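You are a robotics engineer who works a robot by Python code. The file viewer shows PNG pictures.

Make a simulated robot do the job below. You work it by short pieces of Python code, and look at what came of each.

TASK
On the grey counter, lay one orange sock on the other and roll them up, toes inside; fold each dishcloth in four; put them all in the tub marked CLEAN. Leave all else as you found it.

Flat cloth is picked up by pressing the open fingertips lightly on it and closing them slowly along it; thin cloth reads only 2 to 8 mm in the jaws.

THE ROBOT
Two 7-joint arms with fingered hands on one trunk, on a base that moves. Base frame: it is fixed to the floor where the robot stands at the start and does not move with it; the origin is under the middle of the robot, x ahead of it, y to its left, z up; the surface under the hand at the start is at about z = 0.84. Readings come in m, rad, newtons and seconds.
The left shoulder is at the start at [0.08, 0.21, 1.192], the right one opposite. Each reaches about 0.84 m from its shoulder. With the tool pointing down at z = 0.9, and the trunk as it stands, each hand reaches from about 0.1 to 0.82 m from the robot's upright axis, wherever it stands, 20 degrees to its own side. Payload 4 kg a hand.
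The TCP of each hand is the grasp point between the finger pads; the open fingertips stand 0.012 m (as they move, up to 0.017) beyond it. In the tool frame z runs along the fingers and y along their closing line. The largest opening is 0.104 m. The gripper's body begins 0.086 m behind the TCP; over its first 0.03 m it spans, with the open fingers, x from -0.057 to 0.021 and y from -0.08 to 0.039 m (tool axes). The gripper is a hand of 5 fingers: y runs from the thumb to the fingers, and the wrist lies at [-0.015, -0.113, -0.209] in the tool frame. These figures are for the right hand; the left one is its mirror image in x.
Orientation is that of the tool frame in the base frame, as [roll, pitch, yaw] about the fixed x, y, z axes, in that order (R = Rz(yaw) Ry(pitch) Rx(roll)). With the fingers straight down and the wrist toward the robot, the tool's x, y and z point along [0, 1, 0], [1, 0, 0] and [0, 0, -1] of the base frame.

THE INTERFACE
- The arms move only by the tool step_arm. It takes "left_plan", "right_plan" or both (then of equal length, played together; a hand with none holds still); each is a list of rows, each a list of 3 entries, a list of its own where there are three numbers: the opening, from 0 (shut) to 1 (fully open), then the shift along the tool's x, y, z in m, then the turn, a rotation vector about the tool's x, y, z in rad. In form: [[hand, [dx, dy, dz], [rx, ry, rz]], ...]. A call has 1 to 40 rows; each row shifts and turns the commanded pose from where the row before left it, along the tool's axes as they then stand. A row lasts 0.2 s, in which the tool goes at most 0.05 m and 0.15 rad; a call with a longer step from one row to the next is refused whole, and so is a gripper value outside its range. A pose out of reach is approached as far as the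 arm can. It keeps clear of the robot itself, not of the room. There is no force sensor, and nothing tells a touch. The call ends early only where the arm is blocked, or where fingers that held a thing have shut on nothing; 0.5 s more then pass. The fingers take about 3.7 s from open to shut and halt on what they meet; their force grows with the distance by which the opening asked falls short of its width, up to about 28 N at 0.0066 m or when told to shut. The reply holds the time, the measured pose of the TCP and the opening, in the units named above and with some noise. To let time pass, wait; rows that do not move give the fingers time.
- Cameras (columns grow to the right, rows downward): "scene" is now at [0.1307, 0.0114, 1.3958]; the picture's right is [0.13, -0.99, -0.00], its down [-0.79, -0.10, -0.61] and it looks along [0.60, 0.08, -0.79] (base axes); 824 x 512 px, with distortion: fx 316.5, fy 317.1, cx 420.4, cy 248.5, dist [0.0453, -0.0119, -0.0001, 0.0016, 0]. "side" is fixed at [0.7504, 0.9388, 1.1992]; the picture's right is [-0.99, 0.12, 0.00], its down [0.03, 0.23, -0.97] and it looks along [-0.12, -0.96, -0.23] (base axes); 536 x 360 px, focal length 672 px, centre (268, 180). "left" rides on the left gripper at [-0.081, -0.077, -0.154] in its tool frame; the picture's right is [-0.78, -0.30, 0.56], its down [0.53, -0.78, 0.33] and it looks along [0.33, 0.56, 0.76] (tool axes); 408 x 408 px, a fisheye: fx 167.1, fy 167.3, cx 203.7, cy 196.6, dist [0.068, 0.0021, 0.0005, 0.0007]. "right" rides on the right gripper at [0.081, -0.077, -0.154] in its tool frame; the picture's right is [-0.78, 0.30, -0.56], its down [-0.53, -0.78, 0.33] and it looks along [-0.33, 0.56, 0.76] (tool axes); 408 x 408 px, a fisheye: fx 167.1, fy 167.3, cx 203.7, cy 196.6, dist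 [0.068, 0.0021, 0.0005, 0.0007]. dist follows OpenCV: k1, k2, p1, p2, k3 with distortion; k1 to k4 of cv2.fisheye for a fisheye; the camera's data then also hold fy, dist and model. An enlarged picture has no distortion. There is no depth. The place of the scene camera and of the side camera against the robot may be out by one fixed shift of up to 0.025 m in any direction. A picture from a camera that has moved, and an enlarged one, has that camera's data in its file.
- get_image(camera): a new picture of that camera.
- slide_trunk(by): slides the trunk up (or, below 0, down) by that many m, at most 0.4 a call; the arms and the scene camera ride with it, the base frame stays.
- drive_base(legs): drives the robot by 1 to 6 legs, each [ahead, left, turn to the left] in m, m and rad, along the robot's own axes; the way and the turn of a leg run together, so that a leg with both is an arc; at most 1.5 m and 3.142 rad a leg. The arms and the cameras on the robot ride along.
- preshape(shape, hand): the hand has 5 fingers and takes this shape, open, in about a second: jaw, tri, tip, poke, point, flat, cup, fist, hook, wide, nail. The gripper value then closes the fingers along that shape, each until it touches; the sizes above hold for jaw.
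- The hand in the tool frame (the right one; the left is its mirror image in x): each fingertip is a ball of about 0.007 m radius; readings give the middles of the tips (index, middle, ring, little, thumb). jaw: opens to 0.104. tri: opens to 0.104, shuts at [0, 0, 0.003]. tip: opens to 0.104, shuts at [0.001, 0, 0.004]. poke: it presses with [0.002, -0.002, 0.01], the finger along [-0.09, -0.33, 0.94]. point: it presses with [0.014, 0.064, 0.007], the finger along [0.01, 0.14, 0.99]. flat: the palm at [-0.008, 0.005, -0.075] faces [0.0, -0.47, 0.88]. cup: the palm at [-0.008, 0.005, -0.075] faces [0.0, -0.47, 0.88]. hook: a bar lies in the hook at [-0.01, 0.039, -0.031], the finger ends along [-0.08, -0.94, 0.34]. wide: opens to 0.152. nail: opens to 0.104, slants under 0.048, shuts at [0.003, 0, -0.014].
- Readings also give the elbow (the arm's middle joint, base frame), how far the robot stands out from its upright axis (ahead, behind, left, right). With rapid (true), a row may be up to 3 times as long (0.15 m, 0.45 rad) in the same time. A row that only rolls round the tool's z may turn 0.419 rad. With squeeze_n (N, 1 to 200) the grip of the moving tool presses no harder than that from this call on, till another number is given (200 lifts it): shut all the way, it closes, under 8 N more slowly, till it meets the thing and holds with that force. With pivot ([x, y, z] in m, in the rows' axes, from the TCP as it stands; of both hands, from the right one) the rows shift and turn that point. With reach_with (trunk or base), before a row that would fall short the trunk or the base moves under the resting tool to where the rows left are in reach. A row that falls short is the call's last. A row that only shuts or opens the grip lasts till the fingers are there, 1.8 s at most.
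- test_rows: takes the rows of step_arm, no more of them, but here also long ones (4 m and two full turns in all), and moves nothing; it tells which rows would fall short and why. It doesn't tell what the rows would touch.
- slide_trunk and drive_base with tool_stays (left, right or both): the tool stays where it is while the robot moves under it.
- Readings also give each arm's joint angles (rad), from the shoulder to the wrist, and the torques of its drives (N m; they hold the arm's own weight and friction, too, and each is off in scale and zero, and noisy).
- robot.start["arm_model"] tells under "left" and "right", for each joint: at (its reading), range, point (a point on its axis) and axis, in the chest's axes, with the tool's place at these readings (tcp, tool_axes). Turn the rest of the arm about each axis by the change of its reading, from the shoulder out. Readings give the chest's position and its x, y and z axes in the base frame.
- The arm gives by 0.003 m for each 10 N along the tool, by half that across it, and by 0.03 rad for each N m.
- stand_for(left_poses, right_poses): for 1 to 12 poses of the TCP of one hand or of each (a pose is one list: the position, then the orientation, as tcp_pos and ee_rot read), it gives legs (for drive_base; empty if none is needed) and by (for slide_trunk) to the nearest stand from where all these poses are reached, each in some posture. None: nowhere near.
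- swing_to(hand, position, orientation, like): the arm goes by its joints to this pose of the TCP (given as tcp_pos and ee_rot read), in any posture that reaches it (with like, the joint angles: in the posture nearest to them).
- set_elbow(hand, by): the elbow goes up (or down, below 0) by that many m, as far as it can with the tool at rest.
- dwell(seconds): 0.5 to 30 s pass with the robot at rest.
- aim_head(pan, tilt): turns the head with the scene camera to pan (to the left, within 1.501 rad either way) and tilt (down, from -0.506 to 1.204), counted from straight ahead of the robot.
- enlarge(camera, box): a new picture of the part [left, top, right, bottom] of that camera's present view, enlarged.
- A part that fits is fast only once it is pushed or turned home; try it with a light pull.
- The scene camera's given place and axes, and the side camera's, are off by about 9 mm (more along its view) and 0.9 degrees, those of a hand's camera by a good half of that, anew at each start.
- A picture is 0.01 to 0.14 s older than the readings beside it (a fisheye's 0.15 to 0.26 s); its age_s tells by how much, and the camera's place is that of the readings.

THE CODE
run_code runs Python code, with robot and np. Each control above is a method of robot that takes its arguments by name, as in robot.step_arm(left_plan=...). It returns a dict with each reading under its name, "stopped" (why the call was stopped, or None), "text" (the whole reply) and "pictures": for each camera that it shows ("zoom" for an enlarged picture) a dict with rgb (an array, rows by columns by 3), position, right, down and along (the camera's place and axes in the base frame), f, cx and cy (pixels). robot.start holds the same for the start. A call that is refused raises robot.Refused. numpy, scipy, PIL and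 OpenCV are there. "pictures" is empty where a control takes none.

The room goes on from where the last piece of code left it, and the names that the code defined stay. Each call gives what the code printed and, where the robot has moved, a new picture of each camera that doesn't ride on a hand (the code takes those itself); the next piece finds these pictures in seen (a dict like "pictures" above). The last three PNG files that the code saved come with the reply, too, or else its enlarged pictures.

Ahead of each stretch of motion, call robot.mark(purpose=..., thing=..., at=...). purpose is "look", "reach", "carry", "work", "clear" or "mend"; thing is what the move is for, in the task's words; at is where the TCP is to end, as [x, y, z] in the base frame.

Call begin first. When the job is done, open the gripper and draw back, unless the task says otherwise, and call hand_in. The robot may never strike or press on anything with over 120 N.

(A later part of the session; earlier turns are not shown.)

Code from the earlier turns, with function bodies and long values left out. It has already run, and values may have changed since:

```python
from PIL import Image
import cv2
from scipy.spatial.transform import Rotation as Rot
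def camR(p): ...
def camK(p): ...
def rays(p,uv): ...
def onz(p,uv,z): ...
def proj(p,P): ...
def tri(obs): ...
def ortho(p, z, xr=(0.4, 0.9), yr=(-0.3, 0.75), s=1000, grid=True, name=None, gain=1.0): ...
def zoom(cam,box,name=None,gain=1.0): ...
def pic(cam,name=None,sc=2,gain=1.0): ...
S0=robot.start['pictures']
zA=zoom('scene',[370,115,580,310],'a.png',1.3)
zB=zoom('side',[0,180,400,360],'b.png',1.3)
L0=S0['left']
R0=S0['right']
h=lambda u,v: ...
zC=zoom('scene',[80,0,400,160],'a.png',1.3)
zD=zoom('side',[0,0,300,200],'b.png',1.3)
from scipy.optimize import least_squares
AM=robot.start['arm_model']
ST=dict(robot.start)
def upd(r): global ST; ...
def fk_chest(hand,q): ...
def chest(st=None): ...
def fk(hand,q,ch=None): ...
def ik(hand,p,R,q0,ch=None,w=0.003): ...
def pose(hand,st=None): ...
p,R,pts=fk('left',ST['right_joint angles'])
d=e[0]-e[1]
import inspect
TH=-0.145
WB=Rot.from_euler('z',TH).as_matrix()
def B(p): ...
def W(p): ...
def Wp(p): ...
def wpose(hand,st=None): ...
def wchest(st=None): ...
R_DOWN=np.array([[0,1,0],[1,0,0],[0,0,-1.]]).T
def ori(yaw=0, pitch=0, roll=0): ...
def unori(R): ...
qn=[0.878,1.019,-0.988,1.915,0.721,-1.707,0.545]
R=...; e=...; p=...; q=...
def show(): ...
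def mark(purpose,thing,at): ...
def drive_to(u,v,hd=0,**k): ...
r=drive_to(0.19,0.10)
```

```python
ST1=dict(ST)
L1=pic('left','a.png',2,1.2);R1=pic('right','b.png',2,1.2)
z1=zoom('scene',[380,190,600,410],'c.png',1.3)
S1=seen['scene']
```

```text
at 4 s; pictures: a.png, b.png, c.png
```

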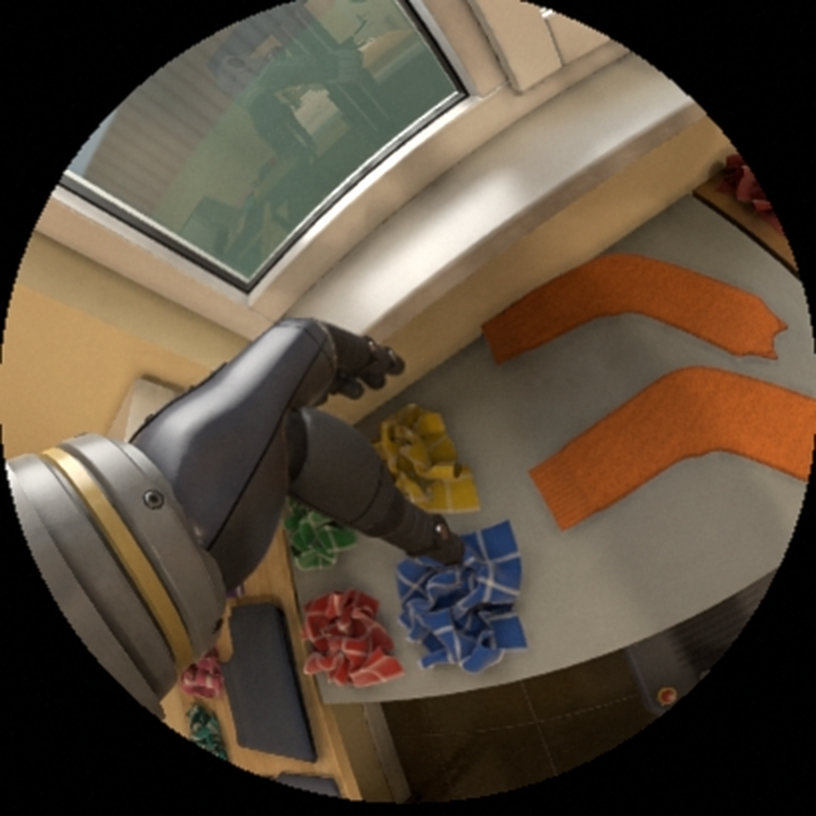

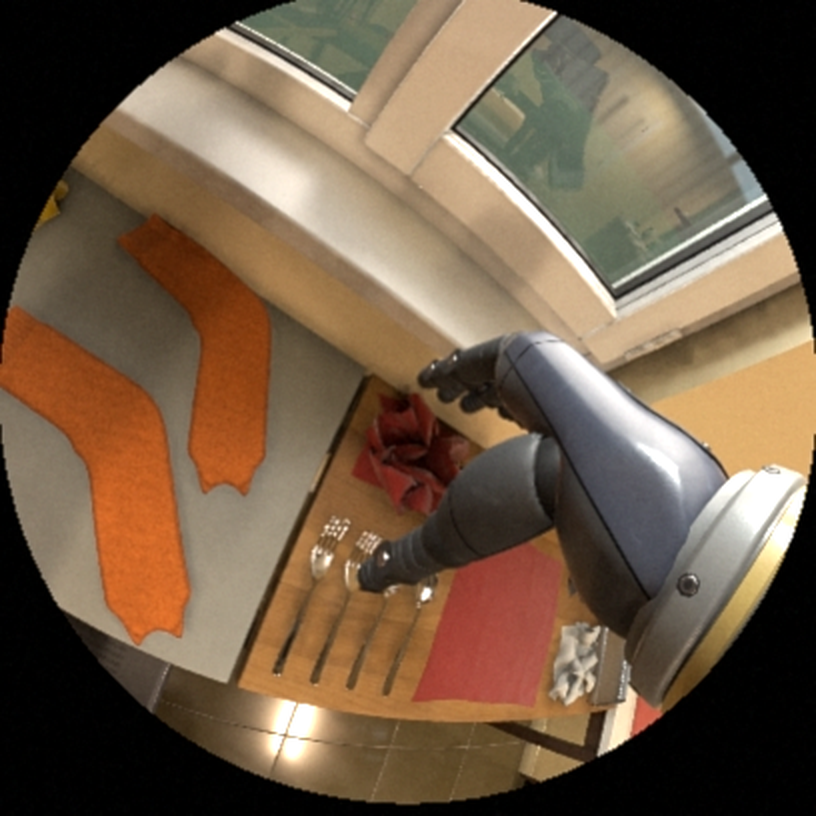

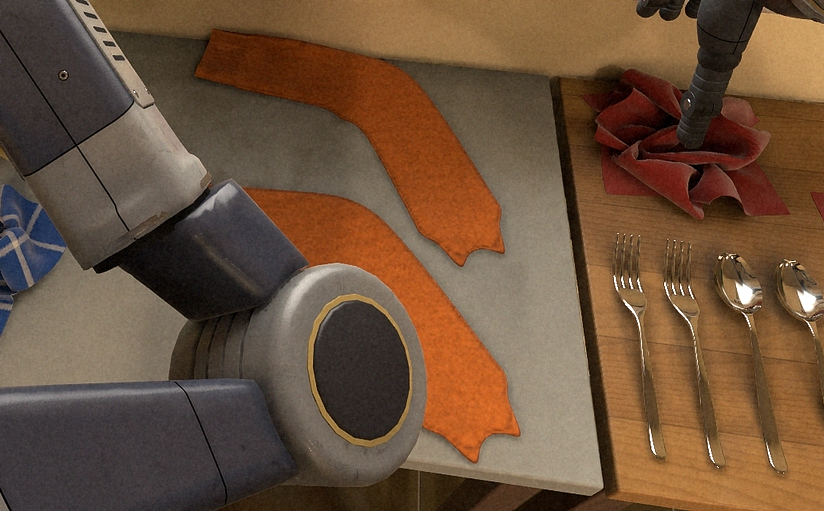

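```python
# observations: name -> list of (camname, picture, uv, sigma_px)
OB={}
def add(n,c,p,uv,s=1.0): OB.setdefault(n,[]).append((c,p,uv,s))
for k,o in pts.items() if isinstance(pts,dict) else []: pass
P0={
'ncf':[(zA,(167,221)),(zB,(349,270)),(L0,h(453,354)),(R0,h(95,184))],
'ncb':[(zA,(189,168)),(zB,(262,273)),(L0,h(437,312)),(R0,h(141,160))],
'nt1':[(zA,(499,434)),(zB,(468,172)),(L0,h(782,331)),(R0,h(187,466))],
'nt2':[(zA,(549,417)),(zB,(447,165)),(L0,h(794,294)),(R0,h(238,467))],
'ft1':[(zA,(515,270)),(zB,(331,172)),(L0,h(675,216)),(R0,h(297,339))],
'ft2':[(zA,(564,264)),(zB,(319,163)),(L0,h(691,193)),(R0,h(333,348))],
'fcf':[(zA,(264,82)),(zB,(114,255)),(L0,h(430,236)),(R0,h(244,142))],
'fcb':[(zA,(290,42)),(zB,(48,245)),(L0,h(423,209)),(R0,h(274,130))],
'cbr':[(zA,(644,118)),(zB,(153,148)),(L0,h(628,105)),(R0,h(439,295))],
'cfr':[(zA,(630,473)),(zB,(465,153)),None,(R0,h(277,536))]}
for k,o in P0.items():
    for c,x,s in zip(['scene','side','left','right'],o,[2,2,.7,.7]):
        if x: add(k,c,x[0],x[1],s)
for k,uv in dict(ncf=(562,530),ncb=(529,471),ft1=(776,358),ft2=(788,326),fcf=(495,363),fcb=(482,326),cbr=(691,193)).items(): add(k,'left',L1,h(*uv),.7)
for k,uv in dict(nt1=(138,644),nt2=(181,638),ft1=(204,493),ft2=(246,495),fcf=(119,238),fcb=(155,214),cbr=(365,375),cfr=(229,683)).items(): add(k,'right',R1,h(*uv),.7)
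for k,uv in dict(nt1=(475,462),nt2=(520,435),ft1=(461,266),ft2=(503,252),fcf=(195,76),fcb=(212,30),cbr=(549,78),cfr=(603,488)).items(): add(k,'scene',z1,uv,2)
add('shelf','scene',zC,(432,168),2);add('shelf','side',zD,(266,198),2)
add('win','left',L0,h(240,177),.7);add('win','left',L1,h(249,292),.7);add('win','scene',S1,(314,90),1)
add('win2','right',R0,h(538,93),.7);add('win2','right',R1,h(454,129),.7);add('win2','scene',S1,(537,82),1)
add('win3','left',L0,h(415,24),.7);add('win3','left',L1,h(467,95),.7);add('win3','scene',S1,(481,102),1);add('win3','right',R0,h(461,67),.7);add('win3','right',R1,h(351,102),.7)
KN={}
def known(n,X,s=0.001): KN[n]=(np.array(X),s)
CAL={c:np.zeros(6) for c in['scene','side','left','right']}
def cal(p,c,x=None):
    x=CAL[c] if x is None else x
    R=camR(p); q=dict(p); q['position']=np.array(p['position'])+R@x[:3]
    R2=R@cv2.Rodrigues(np.array(x[3:],float))[0]; q['right'],q['down'],q['along']=R2.T
    return q
def bundle(plane=[],verbose=True):
    names=list(OB); cams=list(CAL)
    X0=[KN[n][0] if n in KN else tri([(cal(p,c),uv) for c,p,uv,s in OB[n]])[0] for n in names]
    def f(x):
        r=[];C={c:x[6*i:6*i+6] for i,c in enumerate(cams)}; X=x[25:].reshape(-1,3)
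        for c in cams:
            sp,sr=(0.012,0.01) if c in('scene','side') else (0.003,0.006)
            r+=list(C[c][:3]/sp)+list(C[c][3:]/sr)
        for n,P in zip(names,X):
            for c,p,uv,s in OB[n]: r+=list((proj(cal(p,c,C[c]),P)[0]-uv)/s)
            if n in KN: r+=list((P-KN[n][0])/KN[n][1])
            for m,dz in plane:
                if m==n: r.append((P[2]-x[24]-dz)/0.0015)
        return np.array(r)
    s=least_squares(f,np.r_[np.concatenate([CAL[c] for c in cams]),0.85,np.ravel(X0)],loss='soft_l1',x_scale=0.01)
    for i,c in enumerate(cams): CAL[c]=s.x[6*i:6*i+6]
    cov=np.linalg.pinv(s.jac.T@s.jac)
    if verbose:
        print(CAL,'z',s.x[24],'+-',np.sqrt(cov[24,24]),'rms',np.sqrt(np.mean(s.fun**2)))
        for n,P in zip(names,s.x[25:].reshape(-1,3)): print(n,W(P))
    return s
PL=[('cbr',0),('cfr',0),('nt1',.003),('nt2',.003),('ft1',.003),('ft2',.003),('ncf',.003),('ncb',.003),('fcf',.003)]
s=bundle(PL)
```

```text
{'scene': array([ 0.0046,  0.0062,  0.0011, -0.0121,  0.0056, -0.0055]), 'side': array([ 0.0017,  0.0144,  0.0055, -0.0034,  0.004 , -0.0038]), 'left': array([-0.0008,  0.0018, -0.0025, -0.0042, -0.004 , -0.0038]), 'right': array([ 0.0007, -0.005 ,  0.0033,  0.0054,  0.0163,  0.0041])} z 0.8473457944651803 +- 0.0033528171350612405 rms 0.7501932554924227
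ncf [0.6283 0.2608 0.8509]
ncb [0.7049 0.2662 0.8495]
nt1 [ 0.4863 -0.0541  0.8499]
nt2 [ 0.5115 -0.0902  0.8506]
ft1 [ 0.6582 -0.0496  0.8497]
ft2 [ 0.6777 -0.0895  0.8504]
fcf [0.856  0.2351 0.851 ]
fcb [0.9184 0.2264 0.8602]
cbr [ 0.9073 -0.1574  0.8477]
cfr [ 0.4818 -0.153   0.8474]
shelf [0.7033 0.5371 1.1148]
win [1.0287 0.4466 1.0896]
win2 [ 1.0121 -0.0431  1.146 ]
win3 [1.0206 0.0656 1.095 ]
at 4 s; pictures: none, as the robot has not moved
```

```python
ZT=0.847
def CW(p,c): return Wp(cal(p,c))
def tips(hand,st=None):
    st=st or ST; p,R=wpose(hand,st); return np.array(st[hand+'_fingertips'])@R.T+p
def draw(p,P,name,sc=2,gain=1.2,crop=None,rad=0.007):
    im=np.clip(p['rgb']*float(gain),0,255).astype(np.uint8); im=cv2.resize(im,None,fx=sc,fy=sc,interpolation=cv2.INTER_CUBIC)
    for X,uv in zip(P,proj(p,P)):
        if np.isfinite(uv).all():
            rr=max(2,int(rad*p['f']*sc/np.linalg.norm(X-p['position'])))
            cv2.circle(im,tuple(int(round(a)) for a in (uv+.5)*sc-.5),rr,(0,255,0),1)
    if crop: im=im[crop[1]*sc:crop[3]*sc,crop[0]*sc:crop[2]*sc]
    if name: Image.fromarray(im).save(name)
    return im
T=np.r_[tips('left'),tips('right')]
a=draw(CW(L1,'left'),T,None,4,1.5,(130,140,270,300)); b=draw(CW(R1,'right'),T,None,4,1.5,(140,140,280,300))
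zs=zoom('side',[110,0,300,125]); c=draw(CW(zs,'side'),T,None,2,1.6)
Image.fromarray(np.vstack([np.hstack([a,b])[:,:1072],c])).save('a.png')
def top(p,c,name=None,z=None,ur=(0.44,0.96),vr=(-0.2,0.35),s=1400,gain=1.3):
    return ortho(CW(p,c),ZT+0.003 if z is None else z,ur,vr,s,name=name,gain=gain)
top(zA,'scene','b.png');
a=top(R1,'right',s=1000);b=top(L1,'left',s=1000);Image.fromarray(np.hstack([b,a])).save('c.png')
```

```text
at 4 s; pictures: a.png, b.png, c.png
```

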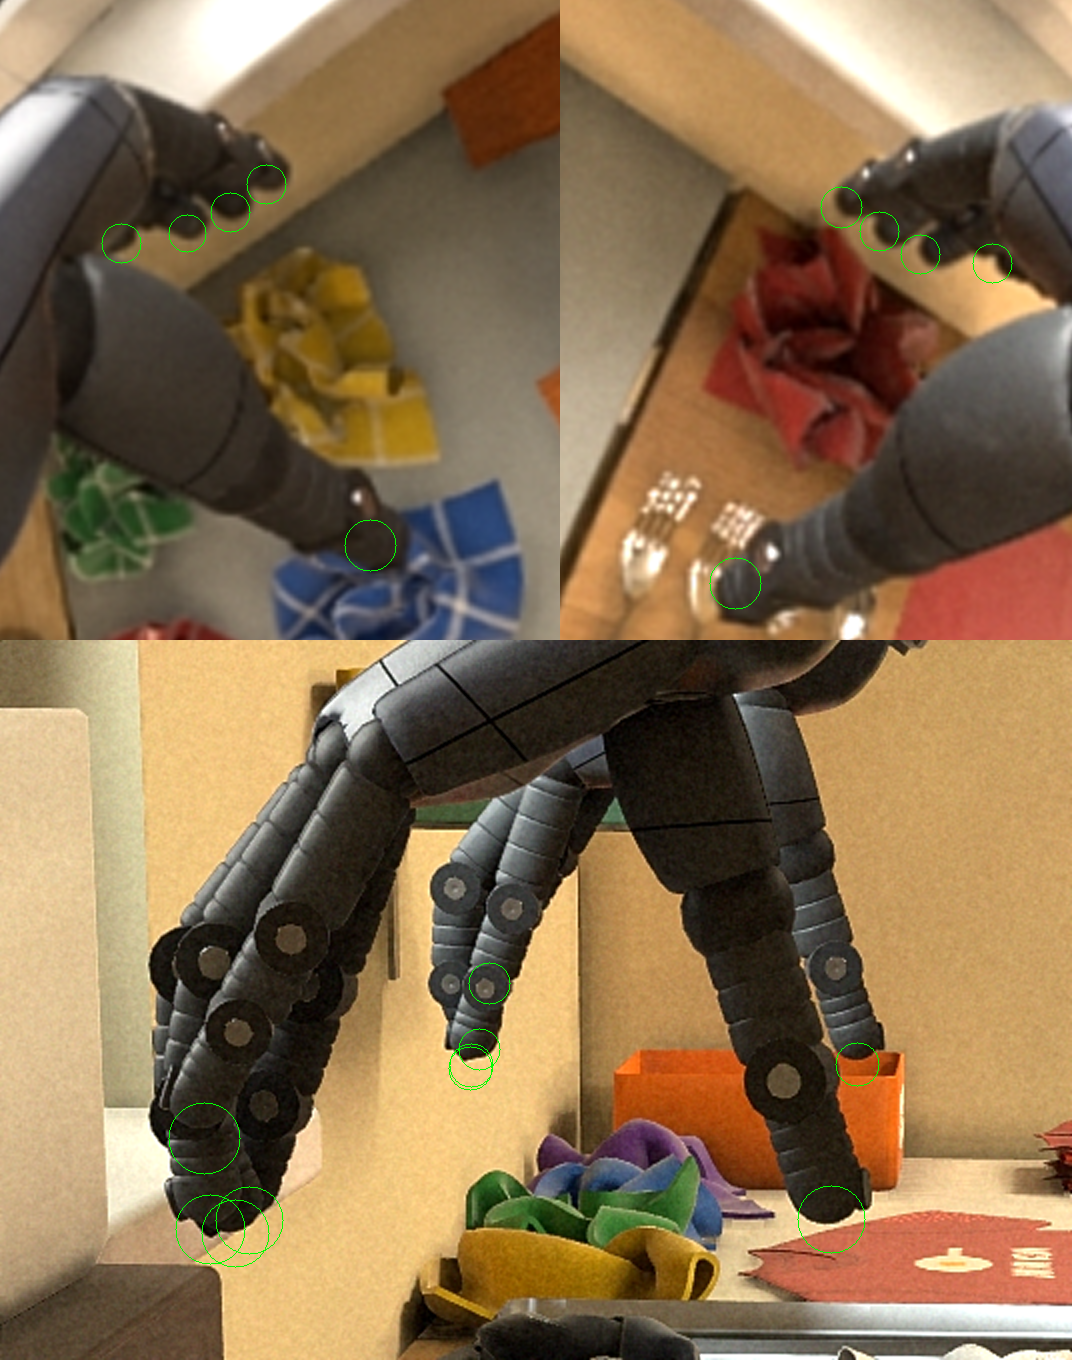

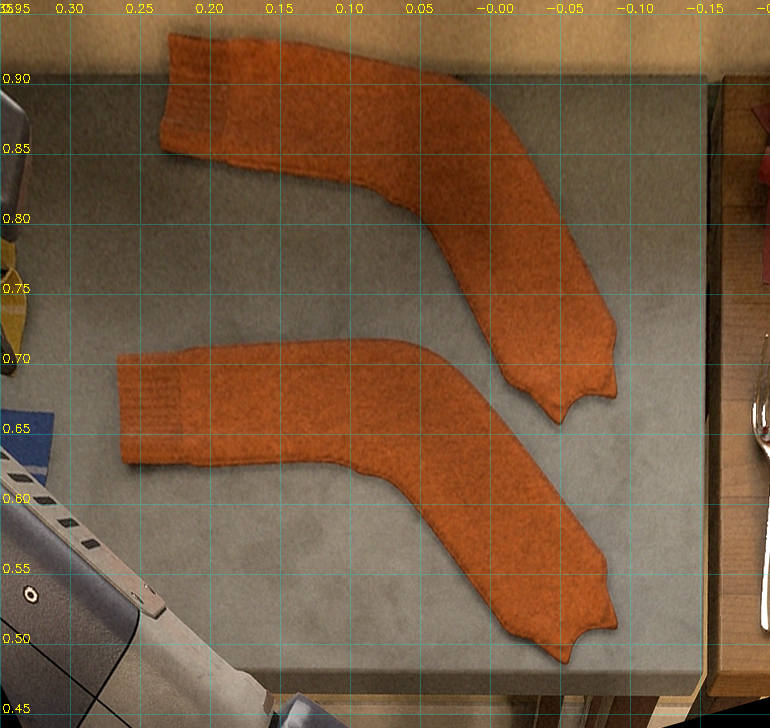

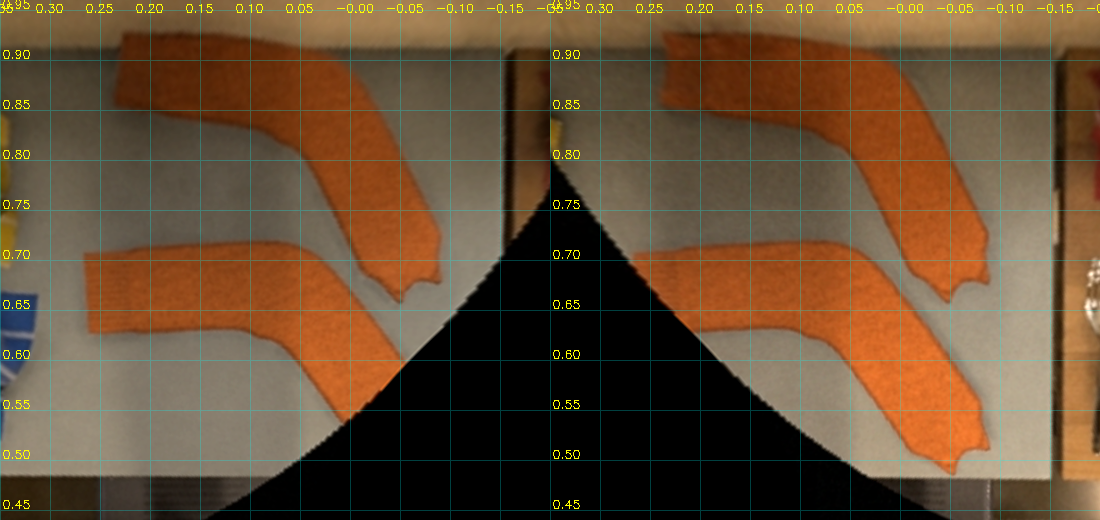

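```python
TL=tips('left')@WB.T;TR=tips('right')@WB.T
add('lth','side',zs,h(826,1190-640),1.5);known('lth',TL[4])
add('rth','side',zs,h(857,1038-640),1.5);known('rth',TR[4])
add('rmid','side',zs,h(470,1039-640),1.5);known('rmid',TR[1])
add('rth','scene',z1,(692,137),2)
add('lth','left',L1,((372+.5)/4+130-.5,(543+.5)/4+140-.5),.8)
add('rth','right',R1,((745-560+.5)/4+140-.5,(585+.5)/4+140-.5),.8)
s=bundle(PL)
# sill edge
print(onz(CW(S1,'scene'),[(420,166),(560,177)],1.02),onz(CW(S1,'scene'),[(420,166),(560,177)],1.04))
print(onz(CW(S0['scene'],'scene'),[(420,73),(600,96)],1.02),onz(CW(S0['scene'],'scene'),[(420,73),(600,96)],1.04))
print(onz(CW(R1,'right'),[h(200,160),h(350,265)],1.02),onz(CW(R1,'right'),[h(200,160),h(350,265)],1.04))
```

```text
{'scene': array([ 0.0034,  0.0108,  0.0047, -0.0111,  0.0043, -0.0064]), 'side': array([ 0.0042,  0.0176,  0.0076, -0.0066,  0.0021, -0.0049]), 'left': array([-0.0004,  0.0035,  0.0009, -0.0086, -0.0037, -0.0015]), 'right': array([-0.0012, -0.0031,  0.0076,  0.0065,  0.009 ,  0.0046])} z 0.8416146992847721 +- 0.0015643184886071709 rms 0.7477248542226491
ncf [0.6273 0.2635 0.8457]
ncb [0.7041 0.269  0.8442]
nt1 [ 0.4855 -0.0528  0.8441]
nt2 [ 0.5109 -0.0889  0.8448]
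ft1 [ 0.6576 -0.0477  0.8439]
ft2 [ 0.6772 -0.0877  0.8446]
fcf [0.8552 0.2378 0.8455]
fcb [0.917  0.2289 0.8553]
cbr [ 0.9068 -0.155   0.8417]
cfr [ 0.4812 -0.1517  0.8414]
shelf [0.7011 0.5393 1.1099]
win [1.0294 0.4498 1.0841]
win2 [ 1.0152 -0.0423  1.1392]
win3 [1.0225 0.0672 1.0887]
lth [0.6309 0.2813 1.0894]
rth [ 0.6374 -0.136   1.0853]
rmid [ 0.7572 -0.1468  1.0833]
[[ 0.8702  0.1782  1.02  ]
 [ 0.8735 -0.1169  1.02  ]] [[ 0.8454  0.175   1.04  ]
 [ 0.8485 -0.1068  1.04  ]]
[[ 0.8964  0.245   1.02  ]
 [ 0.8993 -0.1652  1.02  ]] [[ 0.8541  0.233   1.04  ]
 [ 0.8568 -0.1547  1.04  ]]
[[ 0.8738  0.1326  1.02  ]
 [ 0.8717 -0.0484  1.02  ]] [[ 0.8508  0.1153  1.04  ]
 [ 0.8489 -0.0489  1.04  ]]
at 4 s; pictures: none, as the robot has not moved
```

```python
ZT=0.842
def wik(hand,p,R,q0=None): return ik(hand,np.array(p,float),R,ST[hand+'_joint angles'] if q0 is None else q0,wchest())
def wfk(hand,q): return fk(hand,q,wchest())
q0=np.array(ST['left_joint angles'])
for tgt,Rt in [([0.76,0.22,0.97],ori(-5,-8)),([0.70,0.24,1.0],ori(-5,-8))]:
    q1,e=wik('left',tgt,Rt,qn); print(q1,e)
    for t in np.linspace(0,1,9):
        p,R,J=wfk('left',q0+(q1-q0)*t); print(round(t,2),p.round(3),unori(R).round(0),'elb',J[3].round(2),'wr',J[5].round(2))

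CMD={}
def sync(hand=None):
    for hn in ([hand] if hand else ['left','right']):
        p,R=wpose(hn); g=CMD[hn][2] if hn in CMD else 1.0
        CMD[hn]=(p,R,g)
sync()
def seg_rows(a,b,v=0.045,w=0.14):
    return max(1,int(np.ceil(max(np.linalg.norm(b[0]-a[0])/v,Rot.from_matrix(a[1].T@b[1]).magnitude()/w)-1e-9)))
def lerp(a,b,t):
    rv=Rot.from_matrix(a[1].T@b[1]).as_rotvec()
    return (a[0]+(b[0]-a[0])*t,a[1]@Rot.from_rotvec(rv*t).as_matrix(),a[2]+(b[2]-a[2])*t)
def fill(a,w):
    w=list(w)+[None]*3
    return (a[0] if w[0] is None else np.array(w[0],float),a[1] if w[1] is None else w[1],a[2] if w[2] is None else float(w[2]))
def plan(left=None,right=None,v=0.045,w=0.14,n=None,smooth=0):
    # waypoints (p,R,g) per hand, matched one to one; returns dense poses
    ws={k:x for k,x in(('left',left),('right',right)) if x}
    N=len(next(iter(ws.values()))); cur={k:CMD[k] for k in ws}; out={k:[] for k in ws}
    for i in range(N):
        nx={k:fill(cur[k],ws[k][i]) for k in ws}
        vi=v[i] if isinstance(v,(list,tuple)) else v
        m=max(seg_rows(cur[k],nx[k],vi,w) for k in ws)
        if n and n[i]: m=max(m,n[i])
        for k in ws:
            out[k]+= [lerp(cur[k],nx[k],(j+1)/m) for j in range(m)]; cur[k]=nx[k]
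    for _ in range(smooth):
        for k in out:
            o=[CMD[k]]+out[k]; P=np.array([x[0] for x in o]); P2=P.copy(); P2[1:-1]=.25*P[:-2]+.5*P[1:-1]+.25*P[2:]
            out[k]=[(P2[i],o[i][1],o[i][2]) for i in range(1,len(o))]
    return out
def torows(a,poses):
    rows=[]
    for b in poses:
        rows.append([float(np.clip(b[2],0,1)),[float(x) for x in a[1].T@(b[0]-a[0])],[float(x) for x in Rot.from_matrix(a[1].T@b[1]).as_rotvec()]]); a=b
    return rows
def test(out):
    kw={k+'_plan':torows(CMD[k],o)[:40] for k,o in out.items()}
    r=robot.test_rows(**kw); return r['text']
def run(out,quiet=False,**kw):
    N=len(next(iter(out.values())))
    for i in range(0,N,40):
        a={k+'_plan':torows(CMD[k],o[i:i+40]) for k,o in out.items()}
        r=upd(robot.step_arm(**a,**kw))
        for k,o in out.items(): CMD[k]=o[i:i+40][-1]
        if r['stopped']:
            print('STOPPED',r['stopped']); break
    for k in out:
        p,R=wpose(k); e=p-CMD[k][0]
        if not quiet: print(k,'at',p.round(4),unori(R).round(1),'err mm',(e*1000).round(1),'rot',round(Rot.from_matrix(R.T@CMD[k][1]).magnitude(),3),'w',ST[k+'_gripper_width'],'q',np.round(ST[k+'_joint angles'],2))
        if r['stopped'] or np.linalg.norm(e)>0.012: print(r['text'][:600]); sync(k)
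    return r
def go(left=None,right=None,v=0.045,w=0.14,n=None,smooth=0,**kw): return run(plan(left,right,v,w,n,smooth),**kw)
def ball(p,R): return list(map(float,B(p))),list(map(float,Rot.from_matrix(WB@R).as_euler('xyz')))
G=lambda w: w/0.104
```

```text
[ 0.654   0.79   -1.2373  1.6806  0.3027 -1.2566  0.6705] 4.047834967313431e-05
0.0 [0.687 0.282 1.092] [0. 0. 0.] elb [0.43 0.1  1.12] wr [0.57 0.3  1.3 ]
0.12 [0.738 0.305 1.167] [  4. -15.   3.] elb [0.46 0.14 1.11] wr [0.58 0.3  1.34]
0.25 [0.771 0.308 1.228] [  5. -26.   5.] elb [0.49 0.19 1.1 ] wr [0.58 0.29 1.37]
0.38 [0.793 0.293 1.264] [  2. -34.   8.] elb [0.5  0.24 1.09] wr [0.58 0.27 1.37]
0.5 [0.809 0.267 1.264] [ -3. -37.  11.] elb [0.5  0.29 1.08] wr [0.59 0.25 1.36]
0.62 [0.819 0.241 1.227] [ -8. -35.  13.] elb [0.49 0.34 1.07] wr [0.61 0.24 1.33]
0.75 [0.819 0.224 1.159] [-10. -29.  11.] elb [0.48 0.38 1.06] wr [0.62 0.23 1.29]
0.88 [0.801 0.217 1.069] [ -8. -20.   6.] elb [0.46 0.42 1.06] wr [0.62 0.24 1.23]
1.0 [0.76 0.22 0.97] [-5. -8. -0.] elb [0.43 0.45 1.06] wr [0.62 0.25 1.16]
[ 0.8344  0.7411 -1.3027  1.9552  0.314  -1.4105  0.6506] 4.783142928292546e-05
0.0 [0.687 0.282 1.092] [0. 0. 0.] elb [0.43 0.1  1.12] wr [0.57 0.3  1.3 ]
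0.12 [0.731 0.318 1.17 ] [  6. -15.   2.] elb [0.47 0.15 1.11] wr [0.57 0.31 1.34]
0.25 [0.754 0.332 1.235] [  8. -27.   5.] elb [0.49 0.2  1.09] wr [0.56 0.3  1.37]
0.38 [0.767 0.325 1.272] [  5. -36.   8.] elb [0.5  0.25 1.08] wr [0.56 0.29 1.38]
0.5 [0.776 0.305 1.274] [ -0. -39.  12.] elb [0.5  0.31 1.07] wr [0.56 0.28 1.37]
0.62 [0.781 0.281 1.24 ] [ -5. -37.  14.] elb [0.48 0.36 1.06] wr [0.56 0.27 1.34]
0.75 [0.774 0.263 1.174] [ -8. -30.  12.] elb [0.46 0.41 1.06] wr [0.57 0.26 1.3 ]
0.88 [0.749 0.25  1.089] [ -7. -20.   7.] elb [0.43 0.44 1.05] wr [0.57 0.26 1.25]
1.0 [0.7  0.24 1.  ] [-5. -8. -0.] elb [0.39 0.47 1.05] wr [0.56 0.27 1.19]
at 4 s; pictures: none, as the robot has not moved
```

```python
tgt=[0.72,0.23,1.0];Rt=ori(-5,-8)
q1,e=wik('left',tgt,Rt,qn)
mark('reach','orange sock',[0.872,0.205,0.86])
pp,oo=ball(tgt,Rt)
try:
    r=upd(robot.swing_to(hand='left',position=pp,orientation=oo,like=[float(x) for x in q1]))
    sync(); show()
    out=plan(left=[([0.845,0.208,0.915],ori(-5,-8),G(.055)),([0.868,0.205,0.872],None,G(.036))],right=[([0.70,-0.06,0.93],ori(25,0),G(.055)),([0.70,-0.052,0.872],None,G(.036))],smooth=1,v=[0.035,0.02])
    print(test(out))
except robot.Refused as ex: print(ex)
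```

```text
left [0.7199 0.2301 1.    ] [-5.3 -8.1  0.2] w 0.1037 q [ 0.74  0.74 -1.22  1.89  0.3  -1.41  0.62] elb [0.4  0.45 1.04]
right [ 0.697  -0.1352  1.0873] [-0.1  0.2  0.1] w 0.1037 q [ 0.88  1.02 -0.98  1.91  0.73 -1.71  0.55] elb [ 0.42 -0.31  1.11]
base [0.192 0.104] 0.002 chest z 1.2707 t 9.0 stopped None
every row is in reach
left fingertips at the last pose, as now bent (base frame): [[0.944, 0.059, 0.877], [0.949, 0.075, 0.876], [0.953, 0.092, 0.88], [0.951, 0.107, 0.898], [0.832, 0.091, 0.862]]
right fingertips at the last pose, as now bent (base frame): [[0.738, -0.13, 0.869], [0.744, -0.146, 0.868], [0.749, -0.162, 0.873], [0.751, -0.177, 0.892], [0.628, -0.169, 0.87]]
at 9 s; pictures: scene, side
```

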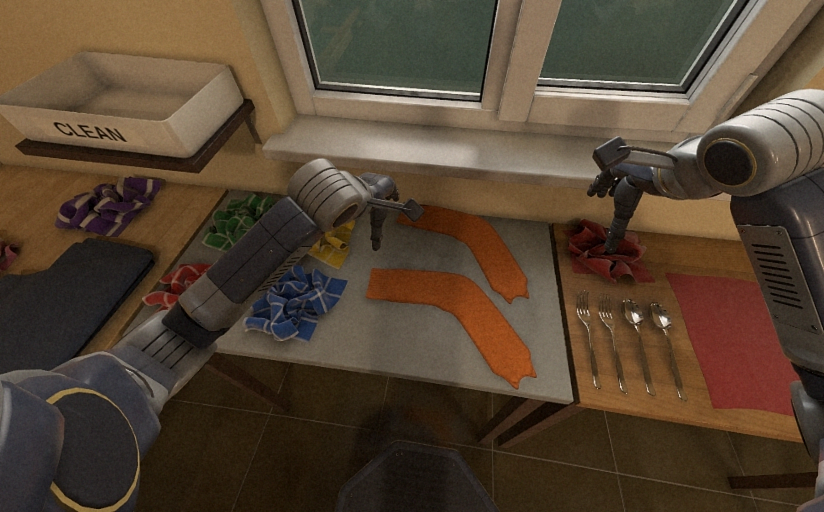

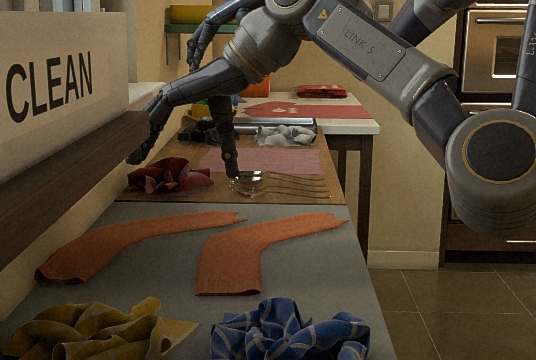

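```python
z2=zoom('scene',[240,110,340,180],'a.png',1.3)
L2=pic('left','b.png',2,1.2)
z3=zoom('scene',[130,180,380,360],'c.png',1.4)
```

```text
at 9 s; pictures: a.png, b.png, c.png
```

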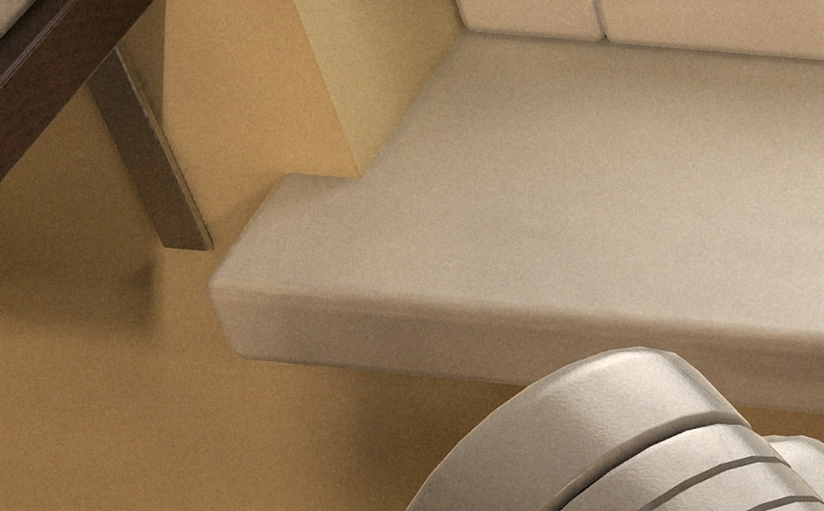

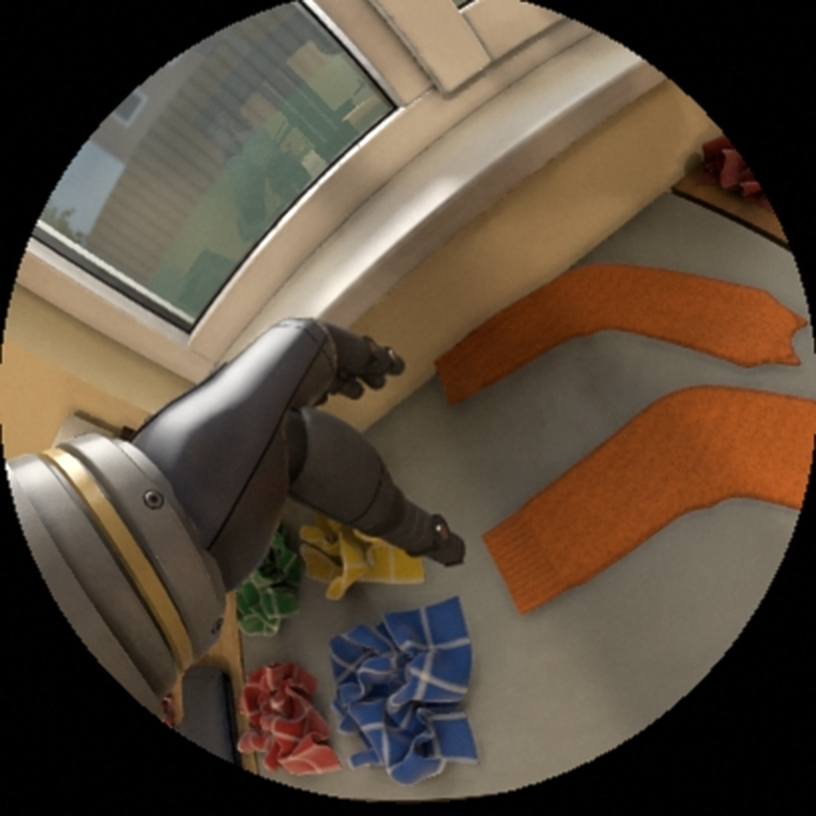

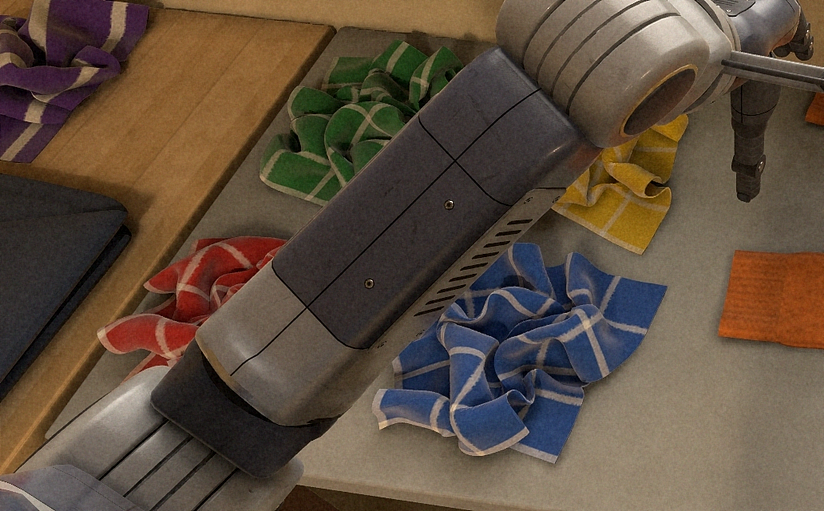

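```python
print('sill top',*tri([(CW(z2,'scene'),(209,285)),(CW(zC,'scene'),(579,193))]))
print('sill bot',*tri([(CW(z2,'scene'),(240,357)),(CW(zC,'scene'),(584,222))]))
print('wall',*tri([(CW(z2,'scene'),(287,174)),(CW(zC,'scene'),(603,170))]))
out=plan(left=[([0.80,0.21,0.895],ori(-5,-8),G(.036)),([0.866,0.205,0.872],None,None)],right=[([0.70,-0.065,0.92],ori(25,0),G(.036)),([0.70,-0.052,0.872],None,None)],smooth=1,n=[9,5])
for k in out: out[k]=[(p,R,G(.036)) for p,R,g in out[k]]
r=run(out)
print(ST['left_fingertips'],ST['right_fingertips'])
zs=zoom('side',[20,170,280,330],'a.png',1.6)
pl=pic('left');pr=pic('right')
Image.fromarray(np.hstack([draw(CW(pl,'left'),tips('left'),None,4,1.5,(130,120,280,300)),draw(CW(pr,'right'),tips('right'),None,4,1.5,(130,120,280,300))])).save('b.png')
```

```text
sill top [0.8677 0.5309 1.0265] [0.0006, 0.0006]
sill bot [0.8675 0.5325 0.9998] [0.0004, 0.0004]
wall [0.9353 0.5397 1.0197] [0.0016, 0.0016]
left at [0.8654 0.2056 0.8722] [-4.8 -7.9 -0.2] err mm [-0.6  0.6  0.2] rot 0.005 w 0.035 q [ 0.35  0.86 -1.13  1.03  0.32 -0.83  0.64]
right at [ 0.6993 -0.0521  0.8728] [25.  -0.2 -0.1] err mm [-0.7 -0.1  0.8] rot 0.004 w 0.0362 q [ 0.99  0.58 -1.4   1.65  0.55 -1.08  0.04]
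[[-0.0054, 0.0248, 0.0042], [0.0102, 0.0247, 0.0039], [0.0269, 0.0261, -0.0006], [0.0431, 0.0273, -0.0122], [-0.0002, -0.0255, 0.0031]] [[0.0055, 0.025, 0.0037], [-0.0112, 0.0249, 0.0045], [-0.028, 0.0256, -0.0008], [-0.0432, 0.0272, -0.012], [0.0001, -0.0262, 0.0029]]
at 13 s; pictures: scene, side, a.png, b.png
```

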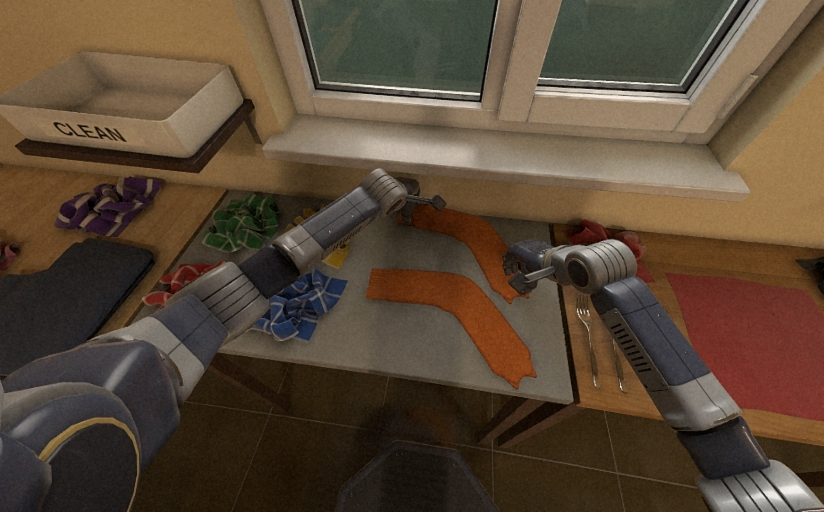

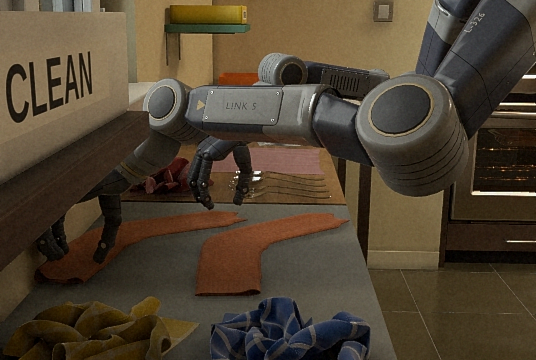

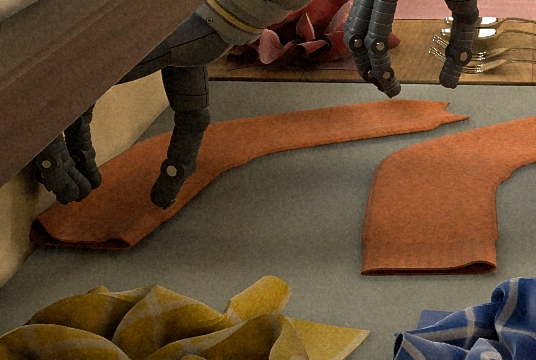

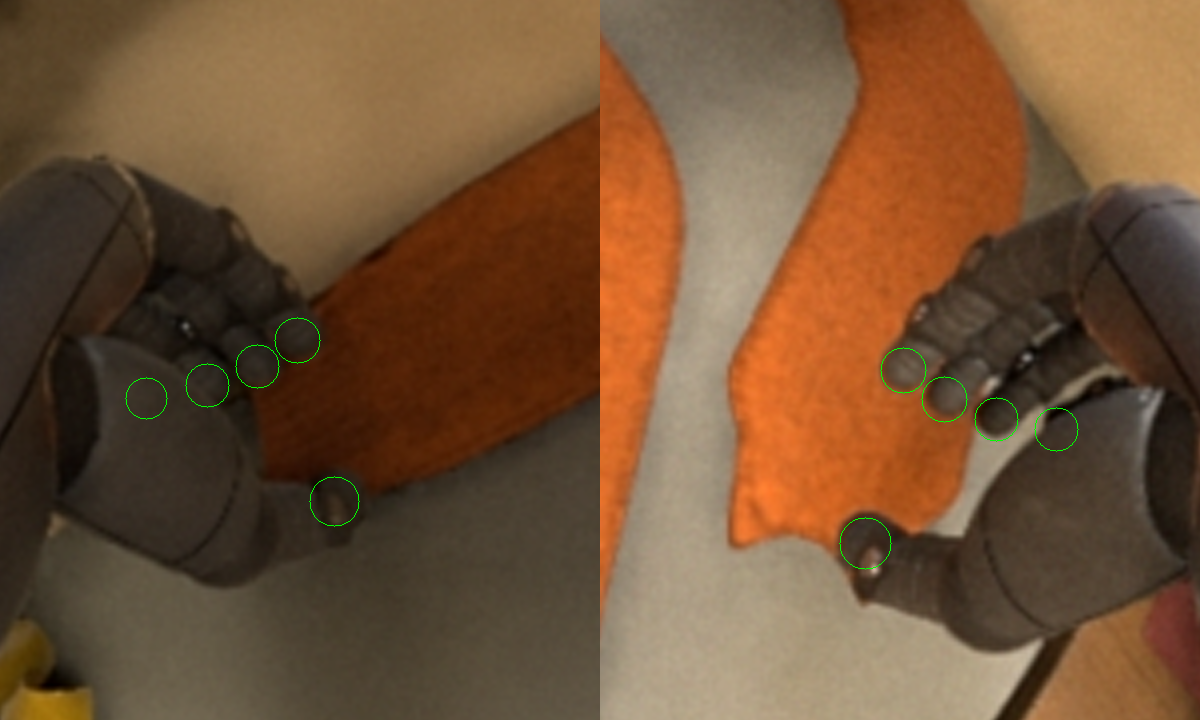

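```python
def tq(): print('tq L',ST['left_joint torques'],'R',ST['right_joint torques'])
tq()
r=go(left=[([0.873,0.205,0.862],ori(-5,-6),None),([0.873,0.205,0.8545],None,None)],right=[([0.70,-0.052,0.861],None,None),([0.70,-0.052,0.8535],None,None)],n=[2,2])
tq()
print(ST['left_fingertips'],ST['right_fingertips'])
print(tips('left')[:,2]-0.007,tips('right')[:,2]-0.007)
zs=zoom('side',[20,170,280,330],'a.png',1.6)
```

```text
tq L [0.04, 13.23, 3.42, 4.51, -0.38, 0.75, 0.04] R [0.15, 7.38, 3.27, 5.04, 0.08, 0.88, -0.01]
left at [0.8662 0.2038 0.8557] [-4.5 -7.5 -0.2] err mm [-6.8 -1.2  1.2] rot 0.027 w 0.0349 q [ 0.31  0.87 -1.15  0.95  0.32 -0.78  0.67]
right at [ 0.6987 -0.0519  0.8547] [25.  -0.3 -0.1] err mm [-1.3  0.1  1.2] rot 0.006 w 0.0362 q [ 0.99  0.56 -1.41  1.59  0.54 -1.02  0.02]
tq L [1.65, 18.03, 5.33, 3.05, -1.54, 2.56, 0.11] R [0.73, 6.99, 2.96, 5.75, -0.03, 1.02, -0.09]
[[-0.0054, 0.0248, 0.0042], [0.0109, 0.0237, 0.0033], [0.0269, 0.0261, -0.0006], [0.0431, 0.0273, -0.0122], [-0.0004, -0.0262, 0.0031]] [[0.0055, 0.025, 0.0037], [-0.0112, 0.0249, 0.0045], [-0.028, 0.0256, -0.0008], [-0.0432, 0.0272, -0.012], [0.0001, -0.0262, 0.0029]]
[0.8478 0.8485 0.8526 0.8642 0.8422] [0.8441 0.8434 0.8487 0.8599 0.8447]
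at 15 s; pictures: scene, side, a.png
```

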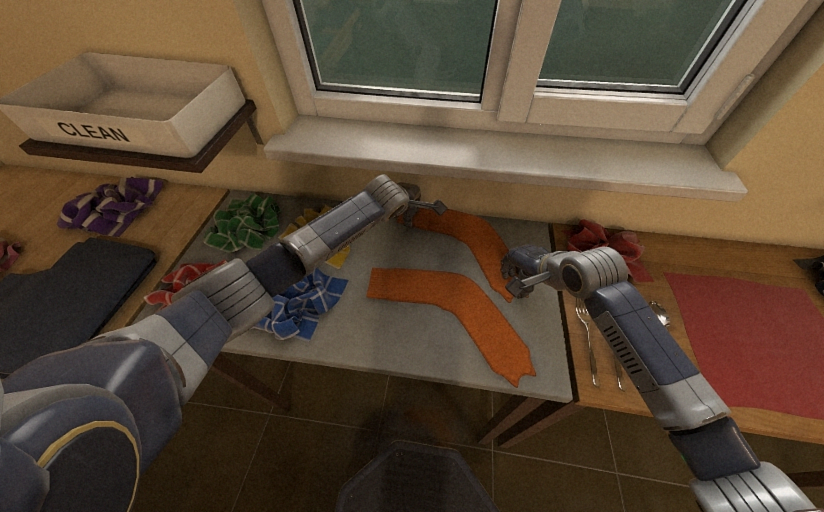

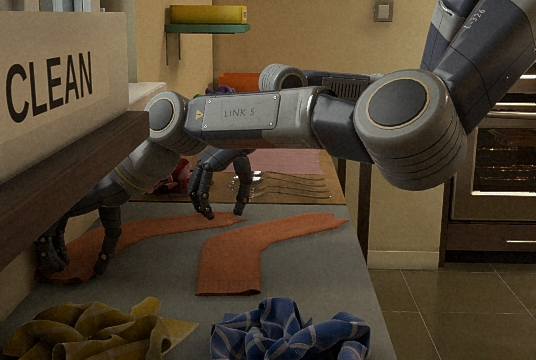

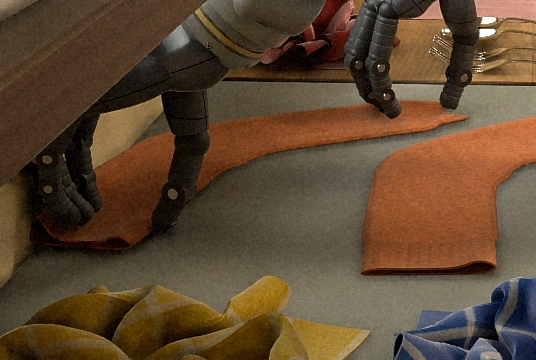

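```python
r=go(left=[([0.864,0.205,0.854],ori(-5,-7.5),None)],right=[([0.70,-0.052,0.852],None,None)],n=[1])
tq()
print(tips('left')[:,2]-0.007,tips('right')[:,2]-0.007)
r=go(left=[(None,None,0),(None,None,0)],right=[(None,None,0),(None,None,0)],n=[8,1])
tq()
print(ST['left_fingertips'],ST['right_fingertips'])
zs=zoom('side',[20,170,280,330],'a.png',1.6)
def hands(name='b.png',gain=1.5,circ=False):
    pl=pic('left');pr=pic('right')
    Image.fromarray(np.hstack([draw(CW(pl,'left'),tips('left') if circ else np.zeros((0,3)),None,3,gain,(110,110,330,330)),draw(CW(pr,'right'),tips('right') if circ else np.zeros((0,3)),None,3,gain,(78,110,298,330))])).save(name)
    return pl,pr
hands();
```

```text
left at [0.8622 0.2049 0.8544] [-4.7 -7.5 -0.3] err mm [-1.8 -0.1  0.4] rot 0.007 w 0.0386 q [ 0.34  0.84 -1.15  0.99  0.31 -0.78  0.66]
right at [ 0.7013 -0.052   0.8531] [25.  -0.3 -0.1] err mm [ 1.3 -0.   1.1] rot 0.006 w 0.0363 q [ 0.99  0.56 -1.41  1.59  0.54 -1.02  0.02]
tq L [0.31, 14.47, 3.64, 3.91, -0.71, 1.17, -0.06] R [0.75, 5.53, 2.59, 5.13, -0.05, 0.6, -0.05]
[0.8465 0.8475 0.8513 0.8628 0.8419] [0.8422 0.8418 0.8471 0.8583 0.8431]
left at [0.8638 0.2056 0.8542] [-4.9 -7.3 -0.2] err mm [-0.2  0.6  0.2] rot 0.005 w 0.0 q [ 0.34  0.85 -1.15  0.98  0.32 -0.78  0.66]
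right at [ 0.7012 -0.0519  0.8522] [25.  -0.2 -0.1] err mm [1.2 0.1 0.2] rot 0.004 w 0.0034 q [ 1.    0.56 -1.41  1.59  0.54 -1.02  0.02]
tq L [0.06, 12.9, 3.09, 4.7, -0.33, 0.69, 0.04] R [0.44, 6.46, 2.59, 4.9, -0.08, 0.72, -0.03]
[[-0.0069, 0.0091, 0.0049], [0.0112, 0.0076, 0.0039], [0.0273, 0.0014, 0.0006], [0.0432, 0.0037, -0.0119], [0.0002, 0.0001, 0.0012]] [[0.0084, 0.0064, 0.0024], [-0.0106, 0.0073, 0.0026], [-0.027, 0.0045, 0.0014], [-0.0416, 0.0065, -0.0115], [-0.0006, 0.0009, -0.001]]
at 19 s; pictures: scene, side, a.png, b.png
```

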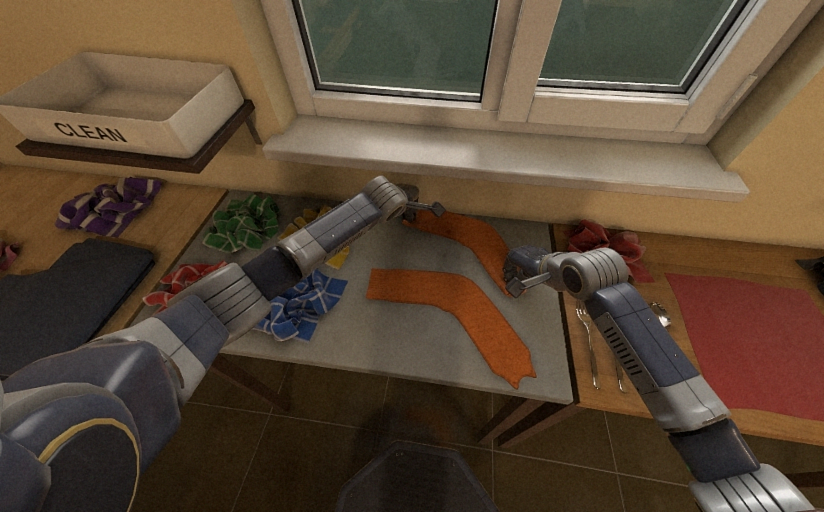

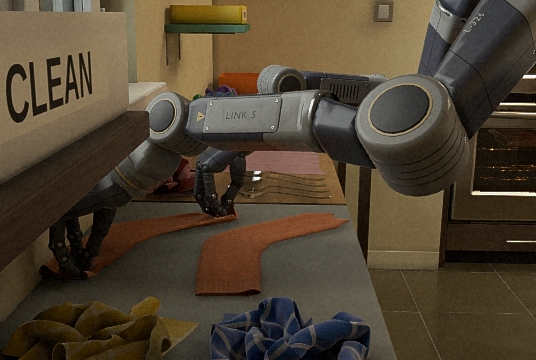

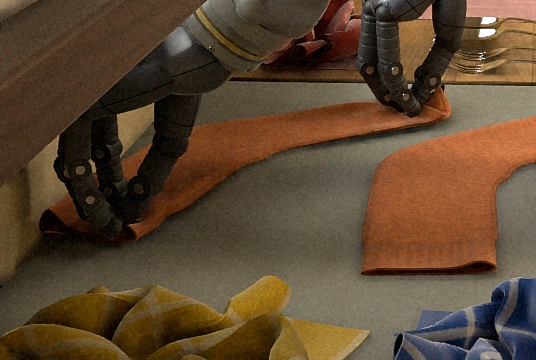

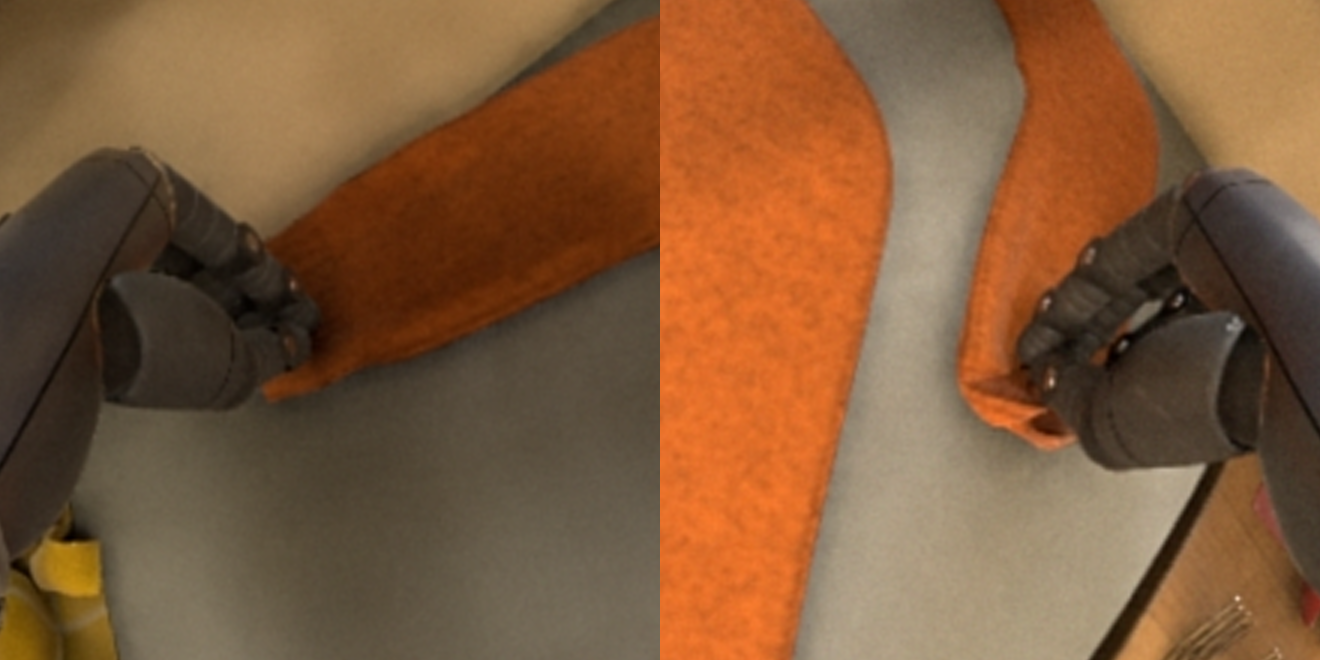

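```python
zs=zoom('side',[30,225,130,292],'a.png',2.2)
zs2=zoom('side',[175,175,265,235],'b.png',2.0)
zl=zoom('left',[170,185,250,265],'c.png',2.2)
```

```text
at 22 s; pictures: a.png, b.png, c.png
```

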